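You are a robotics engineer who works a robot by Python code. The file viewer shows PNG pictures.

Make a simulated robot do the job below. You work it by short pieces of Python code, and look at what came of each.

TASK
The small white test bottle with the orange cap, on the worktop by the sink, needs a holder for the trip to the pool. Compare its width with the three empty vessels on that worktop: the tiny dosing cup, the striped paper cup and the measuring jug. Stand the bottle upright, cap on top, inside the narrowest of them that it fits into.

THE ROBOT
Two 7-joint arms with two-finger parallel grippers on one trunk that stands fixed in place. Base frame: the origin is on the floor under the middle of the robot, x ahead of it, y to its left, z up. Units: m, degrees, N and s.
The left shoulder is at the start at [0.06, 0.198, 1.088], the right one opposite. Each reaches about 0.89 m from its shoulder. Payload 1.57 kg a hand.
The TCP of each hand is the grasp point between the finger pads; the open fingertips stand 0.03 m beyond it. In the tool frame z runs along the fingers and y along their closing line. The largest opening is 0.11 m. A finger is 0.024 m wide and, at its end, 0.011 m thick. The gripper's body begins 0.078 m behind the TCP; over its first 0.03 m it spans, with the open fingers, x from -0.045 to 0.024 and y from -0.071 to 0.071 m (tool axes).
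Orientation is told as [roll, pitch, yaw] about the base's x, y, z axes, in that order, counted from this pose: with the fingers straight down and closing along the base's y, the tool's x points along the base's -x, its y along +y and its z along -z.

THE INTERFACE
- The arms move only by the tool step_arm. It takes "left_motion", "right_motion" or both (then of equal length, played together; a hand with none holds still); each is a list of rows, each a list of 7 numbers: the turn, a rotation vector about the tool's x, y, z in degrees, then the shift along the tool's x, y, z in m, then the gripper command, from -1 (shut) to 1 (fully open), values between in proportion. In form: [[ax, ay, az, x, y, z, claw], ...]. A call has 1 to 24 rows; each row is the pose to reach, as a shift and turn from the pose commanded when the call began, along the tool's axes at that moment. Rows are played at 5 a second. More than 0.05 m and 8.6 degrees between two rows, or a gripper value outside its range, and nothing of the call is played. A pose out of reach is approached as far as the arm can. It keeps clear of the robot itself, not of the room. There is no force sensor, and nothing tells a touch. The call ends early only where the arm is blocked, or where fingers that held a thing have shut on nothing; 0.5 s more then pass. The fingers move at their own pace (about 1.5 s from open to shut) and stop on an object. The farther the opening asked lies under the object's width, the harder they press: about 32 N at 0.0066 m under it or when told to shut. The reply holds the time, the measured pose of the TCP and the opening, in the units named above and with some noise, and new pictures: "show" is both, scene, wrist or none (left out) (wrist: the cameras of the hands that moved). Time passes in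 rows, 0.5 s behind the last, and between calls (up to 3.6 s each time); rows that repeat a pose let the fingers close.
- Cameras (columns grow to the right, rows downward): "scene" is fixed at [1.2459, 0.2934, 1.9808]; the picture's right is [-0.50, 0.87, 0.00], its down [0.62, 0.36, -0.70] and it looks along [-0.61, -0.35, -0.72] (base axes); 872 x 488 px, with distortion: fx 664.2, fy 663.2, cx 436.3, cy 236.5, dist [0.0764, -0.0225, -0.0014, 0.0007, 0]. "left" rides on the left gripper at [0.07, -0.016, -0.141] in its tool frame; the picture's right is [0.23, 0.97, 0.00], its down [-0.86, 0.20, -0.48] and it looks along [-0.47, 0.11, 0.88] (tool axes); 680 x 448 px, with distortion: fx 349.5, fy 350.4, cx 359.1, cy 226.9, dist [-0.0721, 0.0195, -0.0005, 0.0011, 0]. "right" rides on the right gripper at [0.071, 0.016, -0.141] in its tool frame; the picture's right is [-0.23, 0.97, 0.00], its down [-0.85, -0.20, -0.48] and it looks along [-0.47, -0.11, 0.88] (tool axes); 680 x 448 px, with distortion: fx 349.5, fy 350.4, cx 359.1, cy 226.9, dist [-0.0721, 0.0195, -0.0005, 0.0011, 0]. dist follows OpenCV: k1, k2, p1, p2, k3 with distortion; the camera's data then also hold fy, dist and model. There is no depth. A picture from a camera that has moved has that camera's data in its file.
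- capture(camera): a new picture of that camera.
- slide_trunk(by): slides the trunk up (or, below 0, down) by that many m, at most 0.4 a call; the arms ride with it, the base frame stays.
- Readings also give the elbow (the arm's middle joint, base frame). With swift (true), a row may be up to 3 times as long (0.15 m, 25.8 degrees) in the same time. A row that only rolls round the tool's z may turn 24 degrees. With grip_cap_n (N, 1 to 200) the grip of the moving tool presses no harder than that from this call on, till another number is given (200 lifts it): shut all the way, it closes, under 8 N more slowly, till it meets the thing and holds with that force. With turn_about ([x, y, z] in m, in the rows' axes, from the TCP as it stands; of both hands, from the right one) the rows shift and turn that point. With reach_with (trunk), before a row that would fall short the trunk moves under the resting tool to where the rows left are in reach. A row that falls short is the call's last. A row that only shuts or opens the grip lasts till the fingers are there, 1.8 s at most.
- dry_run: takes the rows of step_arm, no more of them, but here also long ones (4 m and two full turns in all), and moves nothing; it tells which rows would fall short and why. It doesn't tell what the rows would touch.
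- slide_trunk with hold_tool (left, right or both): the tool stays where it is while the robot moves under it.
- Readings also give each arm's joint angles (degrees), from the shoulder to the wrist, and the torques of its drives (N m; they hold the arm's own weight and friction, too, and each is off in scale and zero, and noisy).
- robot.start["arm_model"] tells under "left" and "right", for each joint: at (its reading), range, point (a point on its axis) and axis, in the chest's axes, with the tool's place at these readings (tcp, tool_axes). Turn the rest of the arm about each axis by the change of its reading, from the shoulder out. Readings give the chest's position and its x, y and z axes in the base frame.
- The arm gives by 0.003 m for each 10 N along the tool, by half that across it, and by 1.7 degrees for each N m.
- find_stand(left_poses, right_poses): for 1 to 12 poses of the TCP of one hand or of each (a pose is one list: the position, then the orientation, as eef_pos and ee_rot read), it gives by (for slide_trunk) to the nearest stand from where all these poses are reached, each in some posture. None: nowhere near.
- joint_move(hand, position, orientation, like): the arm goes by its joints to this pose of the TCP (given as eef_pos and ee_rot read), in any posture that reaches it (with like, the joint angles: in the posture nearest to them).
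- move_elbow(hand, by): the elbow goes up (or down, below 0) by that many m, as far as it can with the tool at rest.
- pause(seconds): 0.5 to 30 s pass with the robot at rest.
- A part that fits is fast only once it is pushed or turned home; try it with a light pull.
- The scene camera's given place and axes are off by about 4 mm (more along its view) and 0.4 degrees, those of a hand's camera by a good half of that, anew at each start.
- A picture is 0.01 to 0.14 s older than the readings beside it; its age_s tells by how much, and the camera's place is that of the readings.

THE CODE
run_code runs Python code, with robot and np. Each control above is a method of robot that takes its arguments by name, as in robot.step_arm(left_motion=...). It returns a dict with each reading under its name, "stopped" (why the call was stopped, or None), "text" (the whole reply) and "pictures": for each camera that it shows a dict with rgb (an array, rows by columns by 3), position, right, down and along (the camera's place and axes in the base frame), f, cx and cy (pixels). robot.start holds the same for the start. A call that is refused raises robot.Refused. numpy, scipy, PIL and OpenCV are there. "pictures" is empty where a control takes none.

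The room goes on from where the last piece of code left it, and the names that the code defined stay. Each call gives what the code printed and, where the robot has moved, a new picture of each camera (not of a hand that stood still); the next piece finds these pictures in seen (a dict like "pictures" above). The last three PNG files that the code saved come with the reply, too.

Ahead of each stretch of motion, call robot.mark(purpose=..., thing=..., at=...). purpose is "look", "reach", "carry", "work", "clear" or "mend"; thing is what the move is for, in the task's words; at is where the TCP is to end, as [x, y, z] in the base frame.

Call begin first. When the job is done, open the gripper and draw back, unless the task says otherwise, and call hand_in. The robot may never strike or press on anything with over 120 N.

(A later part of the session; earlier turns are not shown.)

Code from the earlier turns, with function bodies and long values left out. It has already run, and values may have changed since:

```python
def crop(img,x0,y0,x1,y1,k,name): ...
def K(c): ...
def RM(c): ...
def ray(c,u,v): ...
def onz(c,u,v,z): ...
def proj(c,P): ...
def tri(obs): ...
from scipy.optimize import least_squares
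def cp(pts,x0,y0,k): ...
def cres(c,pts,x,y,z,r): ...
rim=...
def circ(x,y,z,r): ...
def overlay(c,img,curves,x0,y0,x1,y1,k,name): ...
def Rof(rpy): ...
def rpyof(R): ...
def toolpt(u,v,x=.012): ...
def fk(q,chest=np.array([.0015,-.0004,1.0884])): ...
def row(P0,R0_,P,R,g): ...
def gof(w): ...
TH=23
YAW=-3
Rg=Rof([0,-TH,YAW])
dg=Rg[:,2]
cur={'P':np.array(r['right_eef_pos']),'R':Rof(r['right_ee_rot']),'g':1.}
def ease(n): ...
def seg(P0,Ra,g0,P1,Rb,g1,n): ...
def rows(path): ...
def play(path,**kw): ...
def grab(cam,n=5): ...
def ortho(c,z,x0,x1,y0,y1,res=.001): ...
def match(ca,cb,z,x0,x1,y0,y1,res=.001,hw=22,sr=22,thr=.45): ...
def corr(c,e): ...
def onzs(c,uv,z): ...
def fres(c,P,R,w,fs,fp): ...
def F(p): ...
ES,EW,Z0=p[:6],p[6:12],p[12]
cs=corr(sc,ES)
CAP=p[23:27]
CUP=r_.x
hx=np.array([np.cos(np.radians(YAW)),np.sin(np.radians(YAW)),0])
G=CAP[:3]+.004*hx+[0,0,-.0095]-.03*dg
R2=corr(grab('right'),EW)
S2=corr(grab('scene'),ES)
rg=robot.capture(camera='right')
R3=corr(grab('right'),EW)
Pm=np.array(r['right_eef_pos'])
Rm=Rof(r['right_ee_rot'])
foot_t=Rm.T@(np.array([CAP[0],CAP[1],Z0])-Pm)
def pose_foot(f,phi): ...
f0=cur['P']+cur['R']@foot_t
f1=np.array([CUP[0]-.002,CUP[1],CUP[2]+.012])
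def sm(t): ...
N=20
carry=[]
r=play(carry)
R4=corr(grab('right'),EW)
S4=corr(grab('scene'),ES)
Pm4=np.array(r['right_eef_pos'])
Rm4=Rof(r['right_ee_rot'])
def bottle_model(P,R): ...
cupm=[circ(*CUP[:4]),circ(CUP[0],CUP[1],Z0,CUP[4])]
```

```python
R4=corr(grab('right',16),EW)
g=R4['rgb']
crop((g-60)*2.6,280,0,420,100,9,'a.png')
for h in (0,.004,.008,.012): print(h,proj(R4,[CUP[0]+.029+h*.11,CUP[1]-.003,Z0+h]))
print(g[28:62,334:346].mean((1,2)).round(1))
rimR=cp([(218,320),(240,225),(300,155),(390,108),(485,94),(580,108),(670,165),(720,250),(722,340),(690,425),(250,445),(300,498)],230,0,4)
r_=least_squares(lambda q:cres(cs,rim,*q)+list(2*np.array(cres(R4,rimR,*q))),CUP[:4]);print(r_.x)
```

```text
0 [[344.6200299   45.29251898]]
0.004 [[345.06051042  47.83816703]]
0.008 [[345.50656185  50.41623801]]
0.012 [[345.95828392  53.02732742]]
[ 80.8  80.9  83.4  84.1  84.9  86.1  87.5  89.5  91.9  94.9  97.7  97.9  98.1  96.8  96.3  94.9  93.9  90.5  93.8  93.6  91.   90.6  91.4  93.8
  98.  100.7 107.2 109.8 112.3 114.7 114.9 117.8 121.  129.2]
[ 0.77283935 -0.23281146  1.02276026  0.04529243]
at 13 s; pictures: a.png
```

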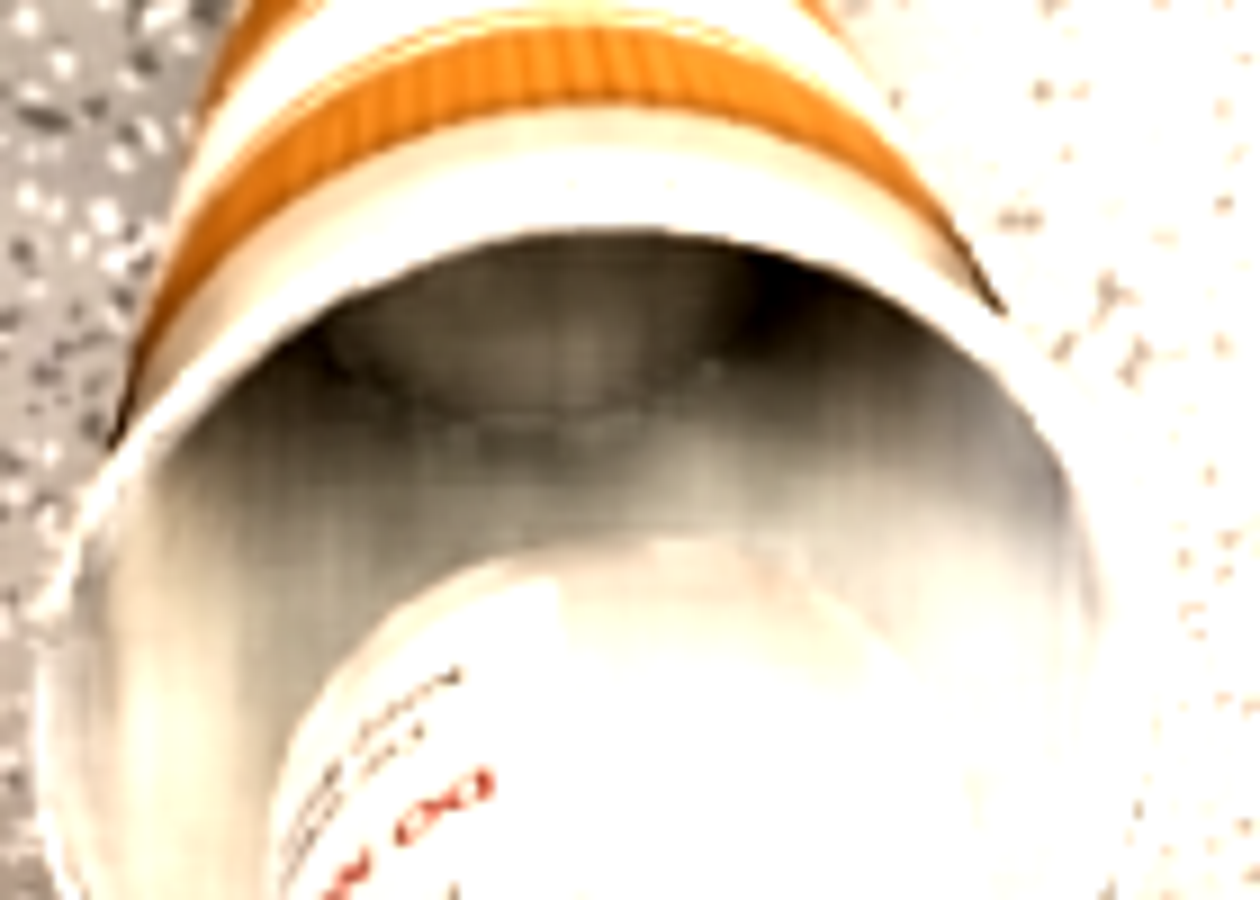

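```python
CUP[:4]=r_.x
fa=cur['P']+cur['R']@foot_t
fb=np.array([CUP[0]+.0012,CUP[1]+.0004,Z0+.011])
path=[]
for t in ease(12):
    path.append((*pose_foot(fa+(fb-fa)*t,5*max(0,1-t/.85)),-1.))
r=play(path)
R5=corr(grab('right'),EW);S5=corr(grab('scene'),ES)
Pm5=np.array(r['right_eef_pos']);Rm5=Rof(r['right_ee_rot']);print('foot',Pm5+Rm5@foot_t)
cupm=[circ(*CUP[:4]),circ(CUP[0],CUP[1],Z0,CUP[4])]
overlay(R5,R5['rgb'],bottle_model(Pm5,Rm5)[2:]+cupm,230,30,490,300,4,'a.png')
overlay(S5,S5['rgb'],bottle_model(Pm5,Rm5)[2:]+cupm,260,290,360,400,9,'b.png')
```

```text
time: 15.6
left_eef_pos: [0.5494, 0.1996, 1.1385]
left_ee_rot: [0.2, 0.1, 0.0]
left_opening: 0.1101
left_joint angles: [-34.7, 27.7, -35.8, 78.8, -4.4, 78.9, 3.0]
left_joint torques: [-5.59, -10.79, 0.51, -7.08, 0.02, -0.1, 0.04]
left_elbow: [0.214, 0.214, 1.4112]
right_eef_pos: [0.7634, -0.2294, 1.0377]
right_ee_rot: [-0.1, -23.4, -3.2]
right_opening: 0.0415
right_joint angles: [14.9, 58.6, 41.1, 48.2, -62.3, 65.8, 21.6]
right_joint torques: [-7.83, -18.68, 3.33, -4.02, -0.2, -0.73, -0.09]
right_elbow: [0.334, -0.2911, 1.2546]
right joints allow a turn about the tool's z of: [160.0, -190.0]
trunk travel left (down, up): [-0.589, 0.001]
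chest position: [0.0023, -0.0011, 1.1407]
chest axes: [[1.0, 0.0, -0.0025], [0.0, 1.0, 0.0002], [0.0025, -0.0002, 1.0]]
aim [ 0.7649 -0.2319  1.0376] [  0. -23.  -3.]
foot [ 0.77330863 -0.23014572  0.92248008]
at 16 s; pictures: scene, right, a.png, b.png
```

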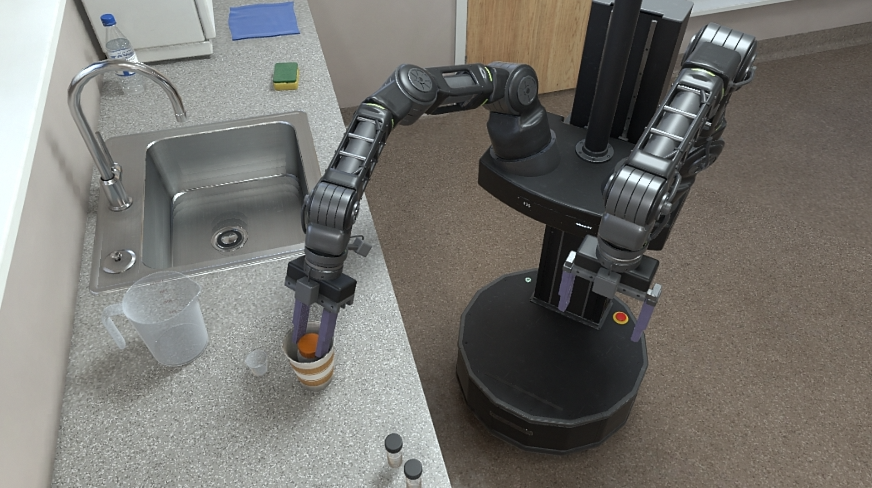

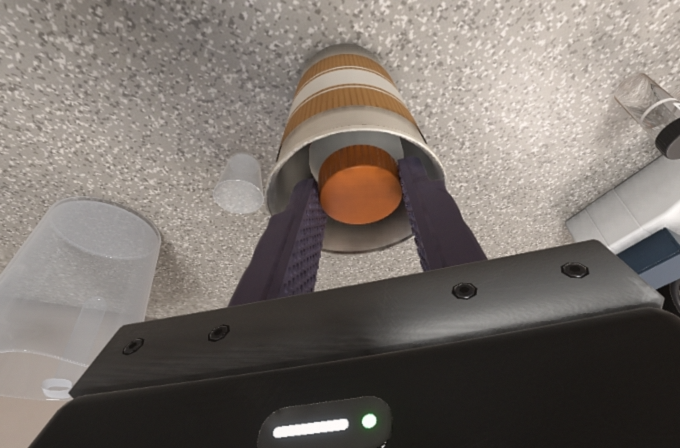

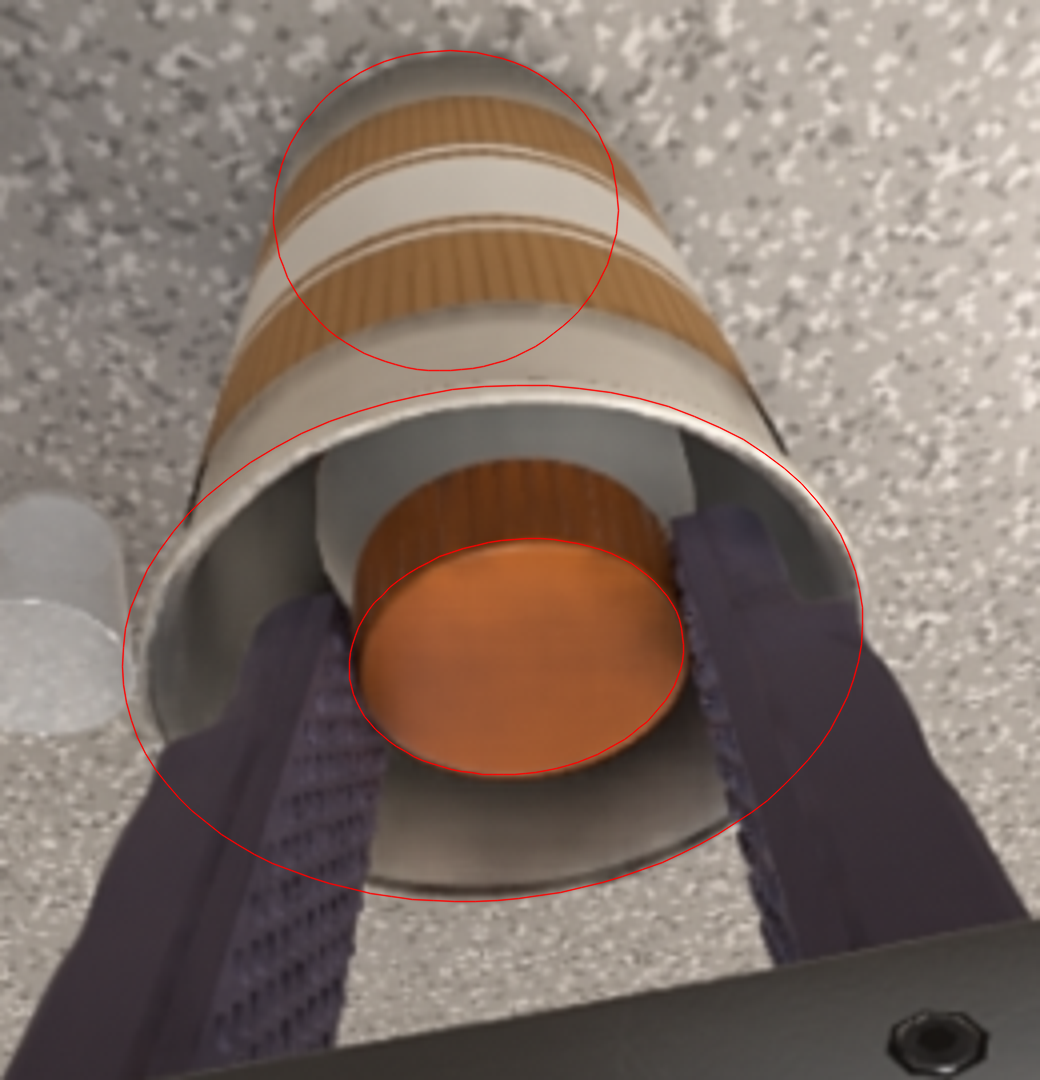

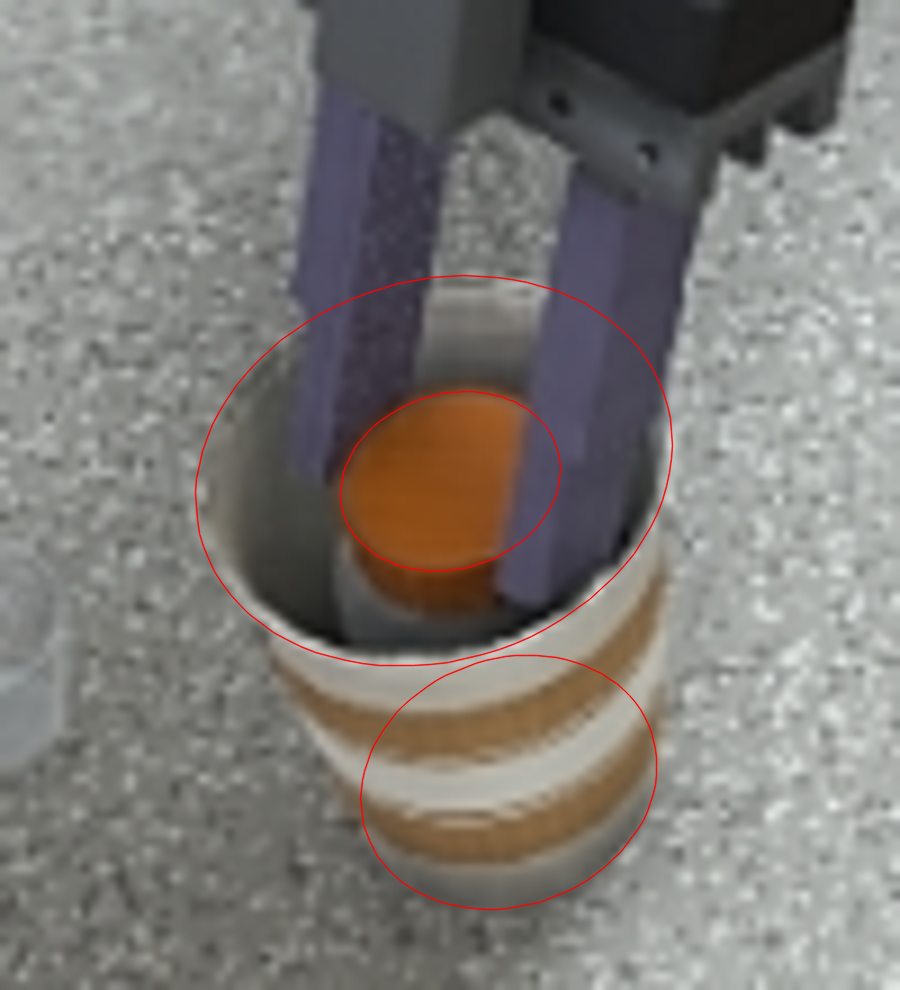

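```python
r=play(seg(cur['P'],cur['R'],-1,cur['P']+[0,-.0023,-.009],cur['R'],-1,4))
R6=corr(grab('right'),EW);S6=corr(grab('scene'),ES)
Pm6=np.array(r['right_eef_pos']);Rm6=Rof(r['right_ee_rot']);print('foot',Pm6+Rm6@foot_t)
overlay(R6,R6['rgb'],bottle_model(Pm6,Rm6)[2:]+cupm,230,30,490,300,4,'a.png')
overlay(S6,S6['rgb'],bottle_model(Pm6,Rm6)[2:]+cupm,260,290,360,400,9,'b.png')
```

```text
time: 16.8
left_eef_pos: [0.5492, 0.1997, 1.1385]
left_ee_rot: [0.1, 0.0, 0.0]
left_opening: 0.1101
left_joint angles: [-34.7, 27.8, -35.8, 78.7, -4.4, 78.8, 3.0]
left_joint torques: [-5.29, -10.22, 0.8, -6.97, 0.03, -0.11, 0.03]
left_elbow: [0.214, 0.214, 1.4112]
right_eef_pos: [0.7634, -0.2335, 1.0309]
right_ee_rot: [-0.3, -22.9, -3.1]
right_opening: 0.0415
right_joint angles: [15.2, 59.1, 40.7, 48.0, -62.2, 65.5, 21.1]
right_joint torques: [-7.17, -16.72, 2.55, -3.31, -0.04, -0.01, -0.1]
right_elbow: [0.3383, -0.2895, 1.2517]
right joints allow a turn about the tool's z of: [160.0, -190.0]
trunk travel left (down, up): [-0.589, 0.001]
chest position: [0.002, -0.0009, 1.1408]
chest axes: [[1.0, 0.0, -0.0023], [0.0, 1.0, 0.0001], [0.0023, -0.0001, 1.0]]
aim [ 0.7649 -0.2342  1.0286] [  0. -23.  -3.]
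foot [ 0.77228431 -0.23455633  0.915599  ]
at 17 s; pictures: scene, right, a.png, b.png
```

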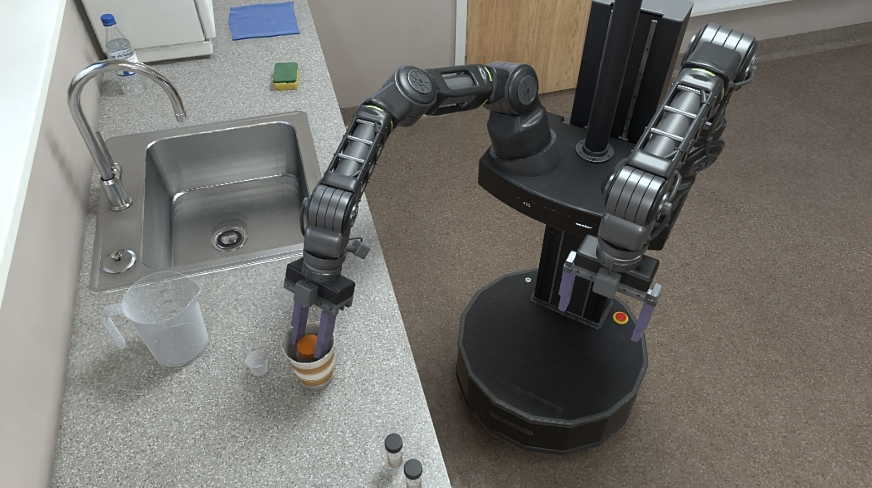

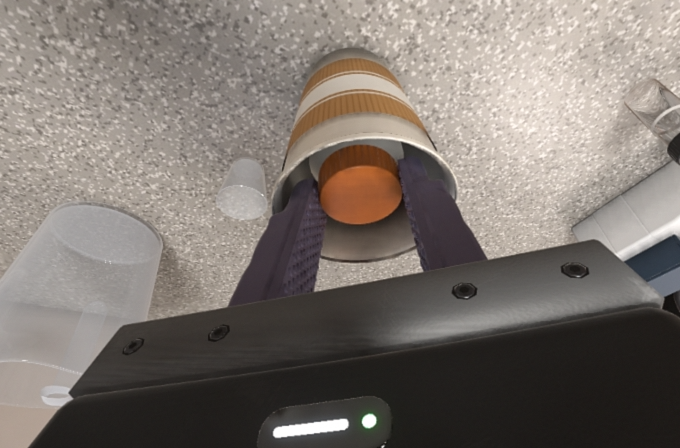

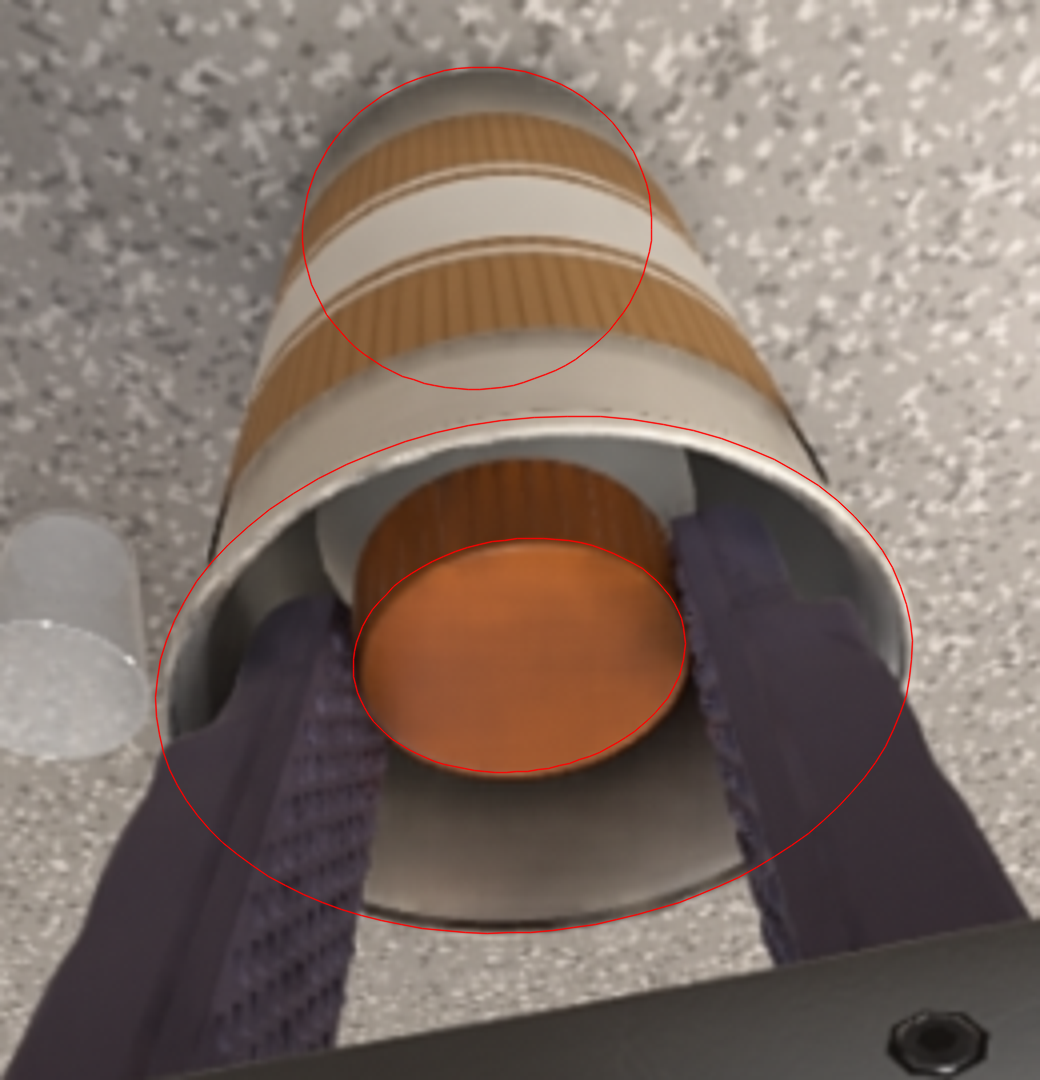

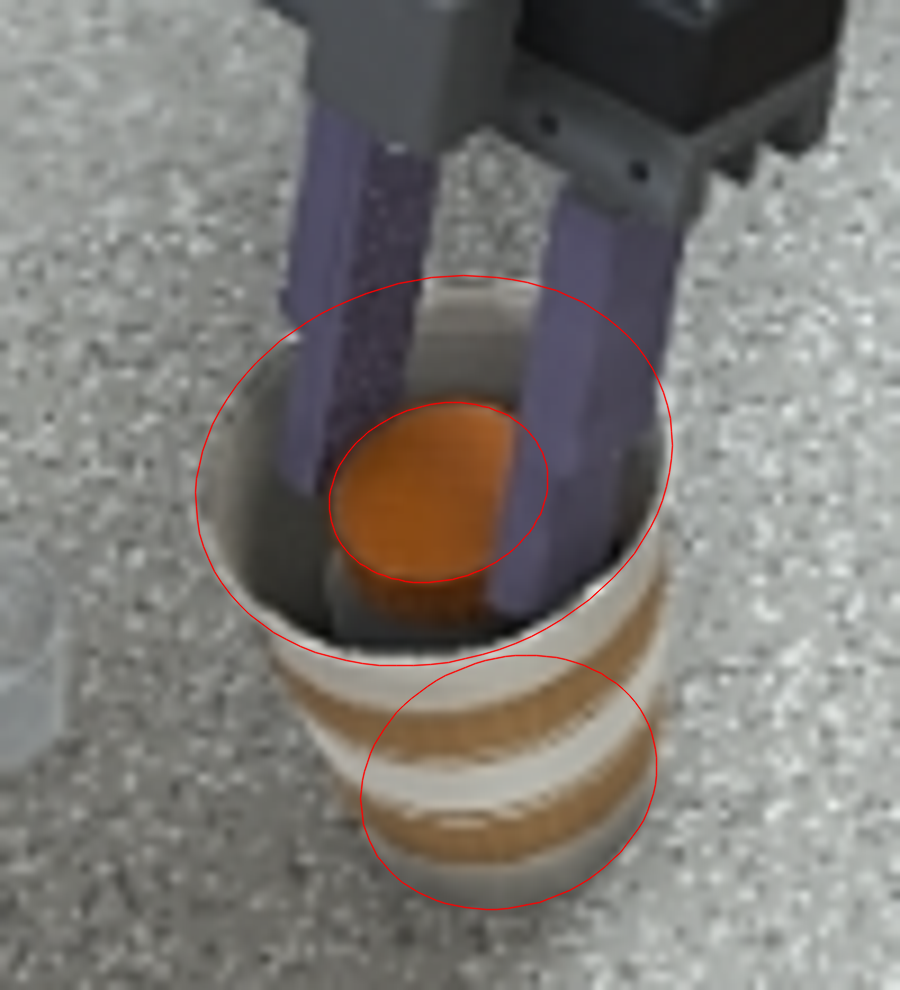

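```python
Pa=cur['P'].copy();Pend=Pa+np.array([0,0,.115])-.085*hx
robot.mark(purpose='clear',thing='white test bottle in the striped paper cup',at=[float(x) for x in Pend])
g1=gof(.047)
r=play([(Pa,cur['R'],g1)])
if r['right_opening']>.045:
    path=[]
    for t in ease(12):
        path.append((Pa+np.array([0,0,.115])*t-.085*hx*t**2.3,cur['R'],g1+(1-g1)*float(np.clip((t-.45)/.45,0,1))))
    d=robot.dry_run(right_motion=rows(path));print(d['text'])
    if 'every row' in d['text']: r=play(path)
R7=corr(grab('right'),EW);S7=corr(grab('scene'),ES)
capm=[circ(CUP[0],CUP[1],Z0+.004+.0969,.0209)]
overlay(R7,R7['rgb'],capm+cupm,230,30,490,300,4,'a.png')
overlay(S7,S7['rgb'],capm+cupm,260,290,360,400,9,'b.png')
```

```text
time: 17.7
left_eef_pos: [0.5492, 0.1996, 1.1385]
left_ee_rot: [0.2, 0.1, 0.0]
left_opening: 0.1101
left_joint angles: [-34.7, 27.7, -35.8, 78.7, -4.4, 78.9, 3.0]
left_joint torques: [-5.75, -10.89, 0.58, -6.59, -0.02, -0.11, 0.05]
left_elbow: [0.214, 0.214, 1.4112]
right_eef_pos: [0.764, -0.2333, 1.0287]
right_ee_rot: [-0.2, -22.8, -3.1]
right_opening: 0.0472
right_joint angles: [15.1, 59.2, 40.7, 47.9, -62.2, 65.5, 21.1]
right_joint torques: [-7.82, -18.15, 3.3, -3.88, -0.09, -0.51, -0.08]
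right_elbow: [0.3357, -0.2912, 1.2494]
right joints allow a turn about the tool's z of: [160.0, -190.0]
trunk travel left (down, up): [-0.589, 0.001]
chest position: [0.0021, -0.0011, 1.1407]
chest axes: [[1.0, 0.0, -0.0024], [0.0, 1.0, 0.0002], [0.0024, -0.0002, 1.0]]
aim [ 0.7649 -0.2342  1.0286] [  0. -23.  -3.]
every row is in reach
time: 20.5
left_eef_pos: [0.5494, 0.1995, 1.1384]
left_ee_rot: [0.2, 0.1, 0.0]
left_opening: 0.1101
left_joint angles: [-34.7, 27.8, -35.8, 78.7, -4.3, 78.8, 2.9]
left_joint torques: [-5.72, -11.45, 0.24, -6.89, -0.03, -0.17, 0.05]
left_elbow: [0.2106, 0.2149, 1.4126]
right_eef_pos: [0.6783, -0.2289, 1.1464]
right_ee_rot: [0.2, -23.1, -3.3]
right_opening: 0.1102
right_joint angles: [22.5, 37.8, 47.8, 69.5, -56.1, 70.5, 27.4]
right_joint torques: [-6.15, -15.93, 3.82, -4.11, -0.12, -0.47, -0.07]
right_elbow: [0.2606, -0.3276, 1.3385]
right joints allow a turn about the tool's z of: [150.0, -200.0]
trunk travel left (down, up): [-0.589, 0.001]
chest position: [0.0018, 0.0006, 1.1411]
chest axes: [[1.0, 0.0, -0.0022], [0.0, 1.0, 0.0003], [0.0022, -0.0003, 1.0]]
aim [ 0.68   -0.2298  1.1436] [  0. -23.  -3.]
at 20 s; pictures: scene, right, a.png, b.png
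```

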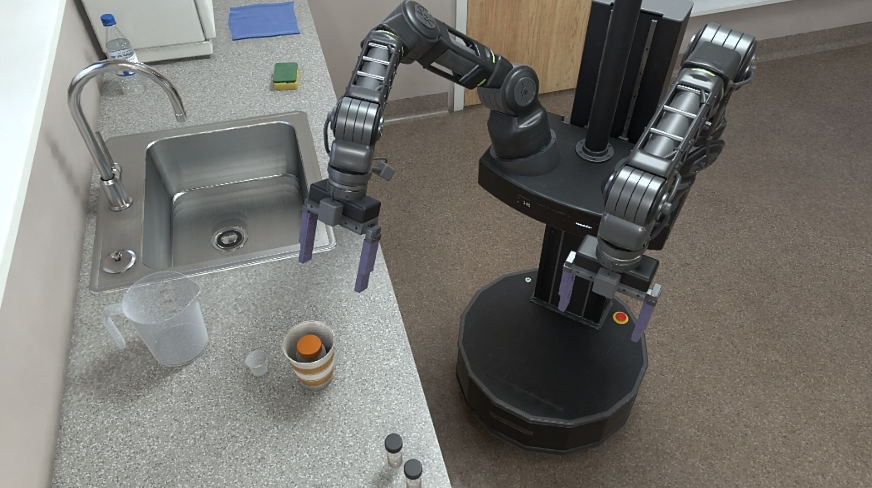

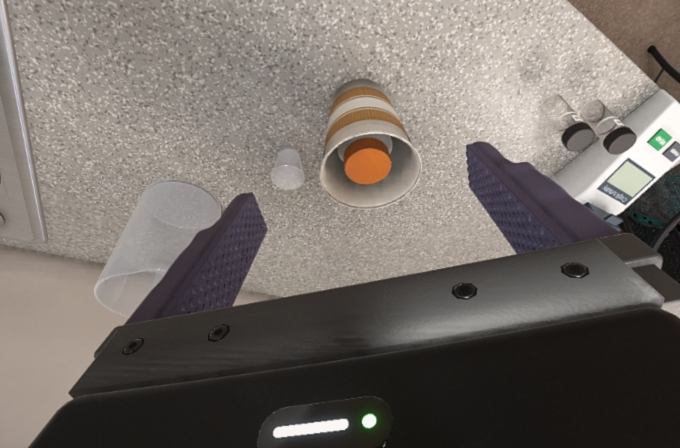

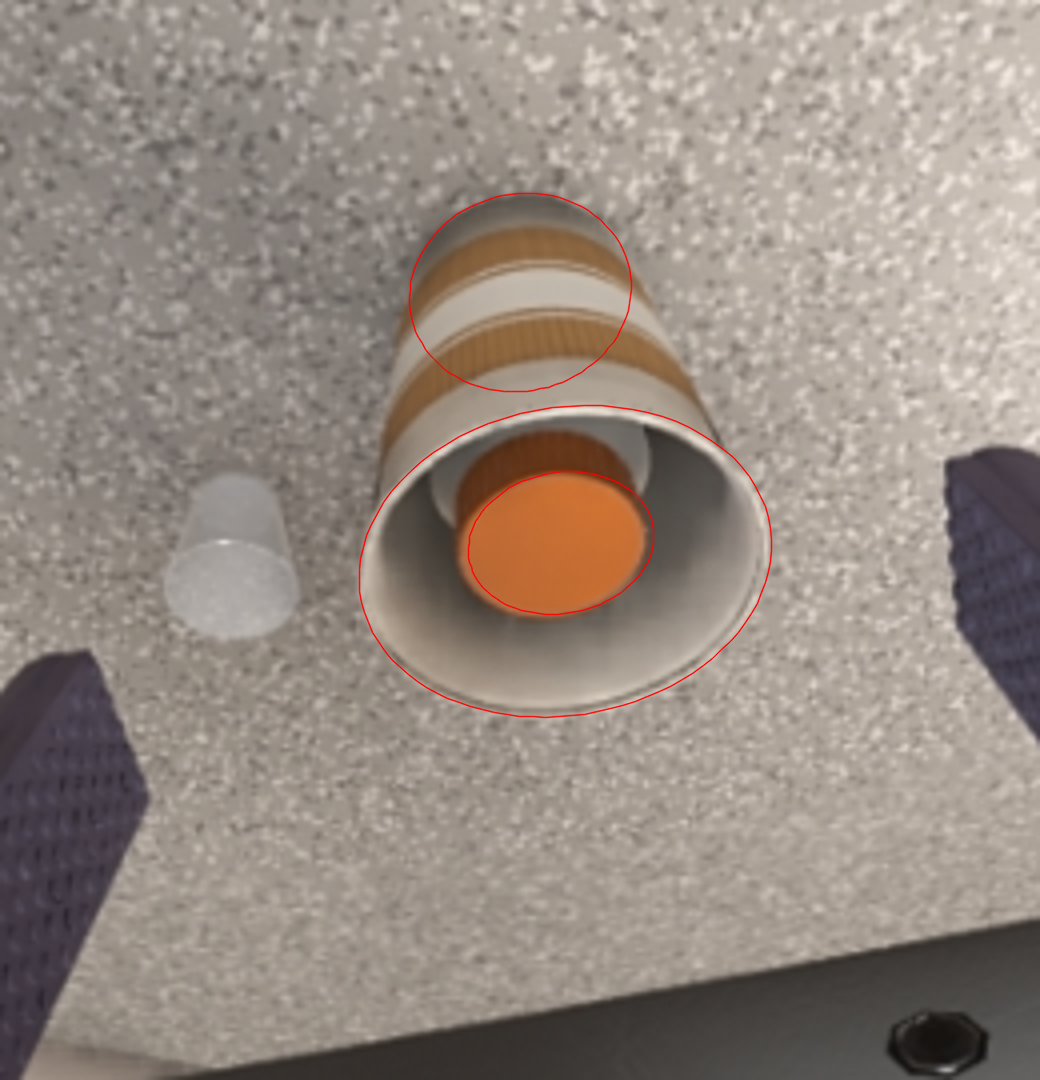

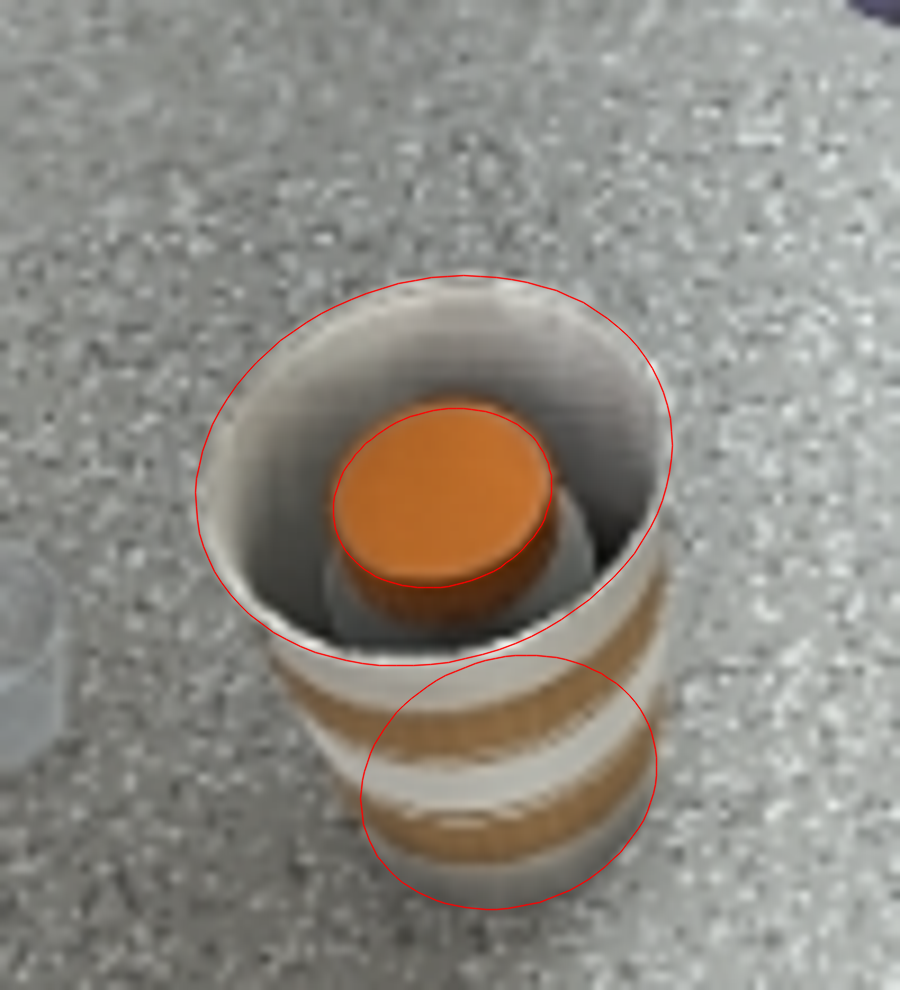

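Request:
hand_in()

```text
Handed in.
```

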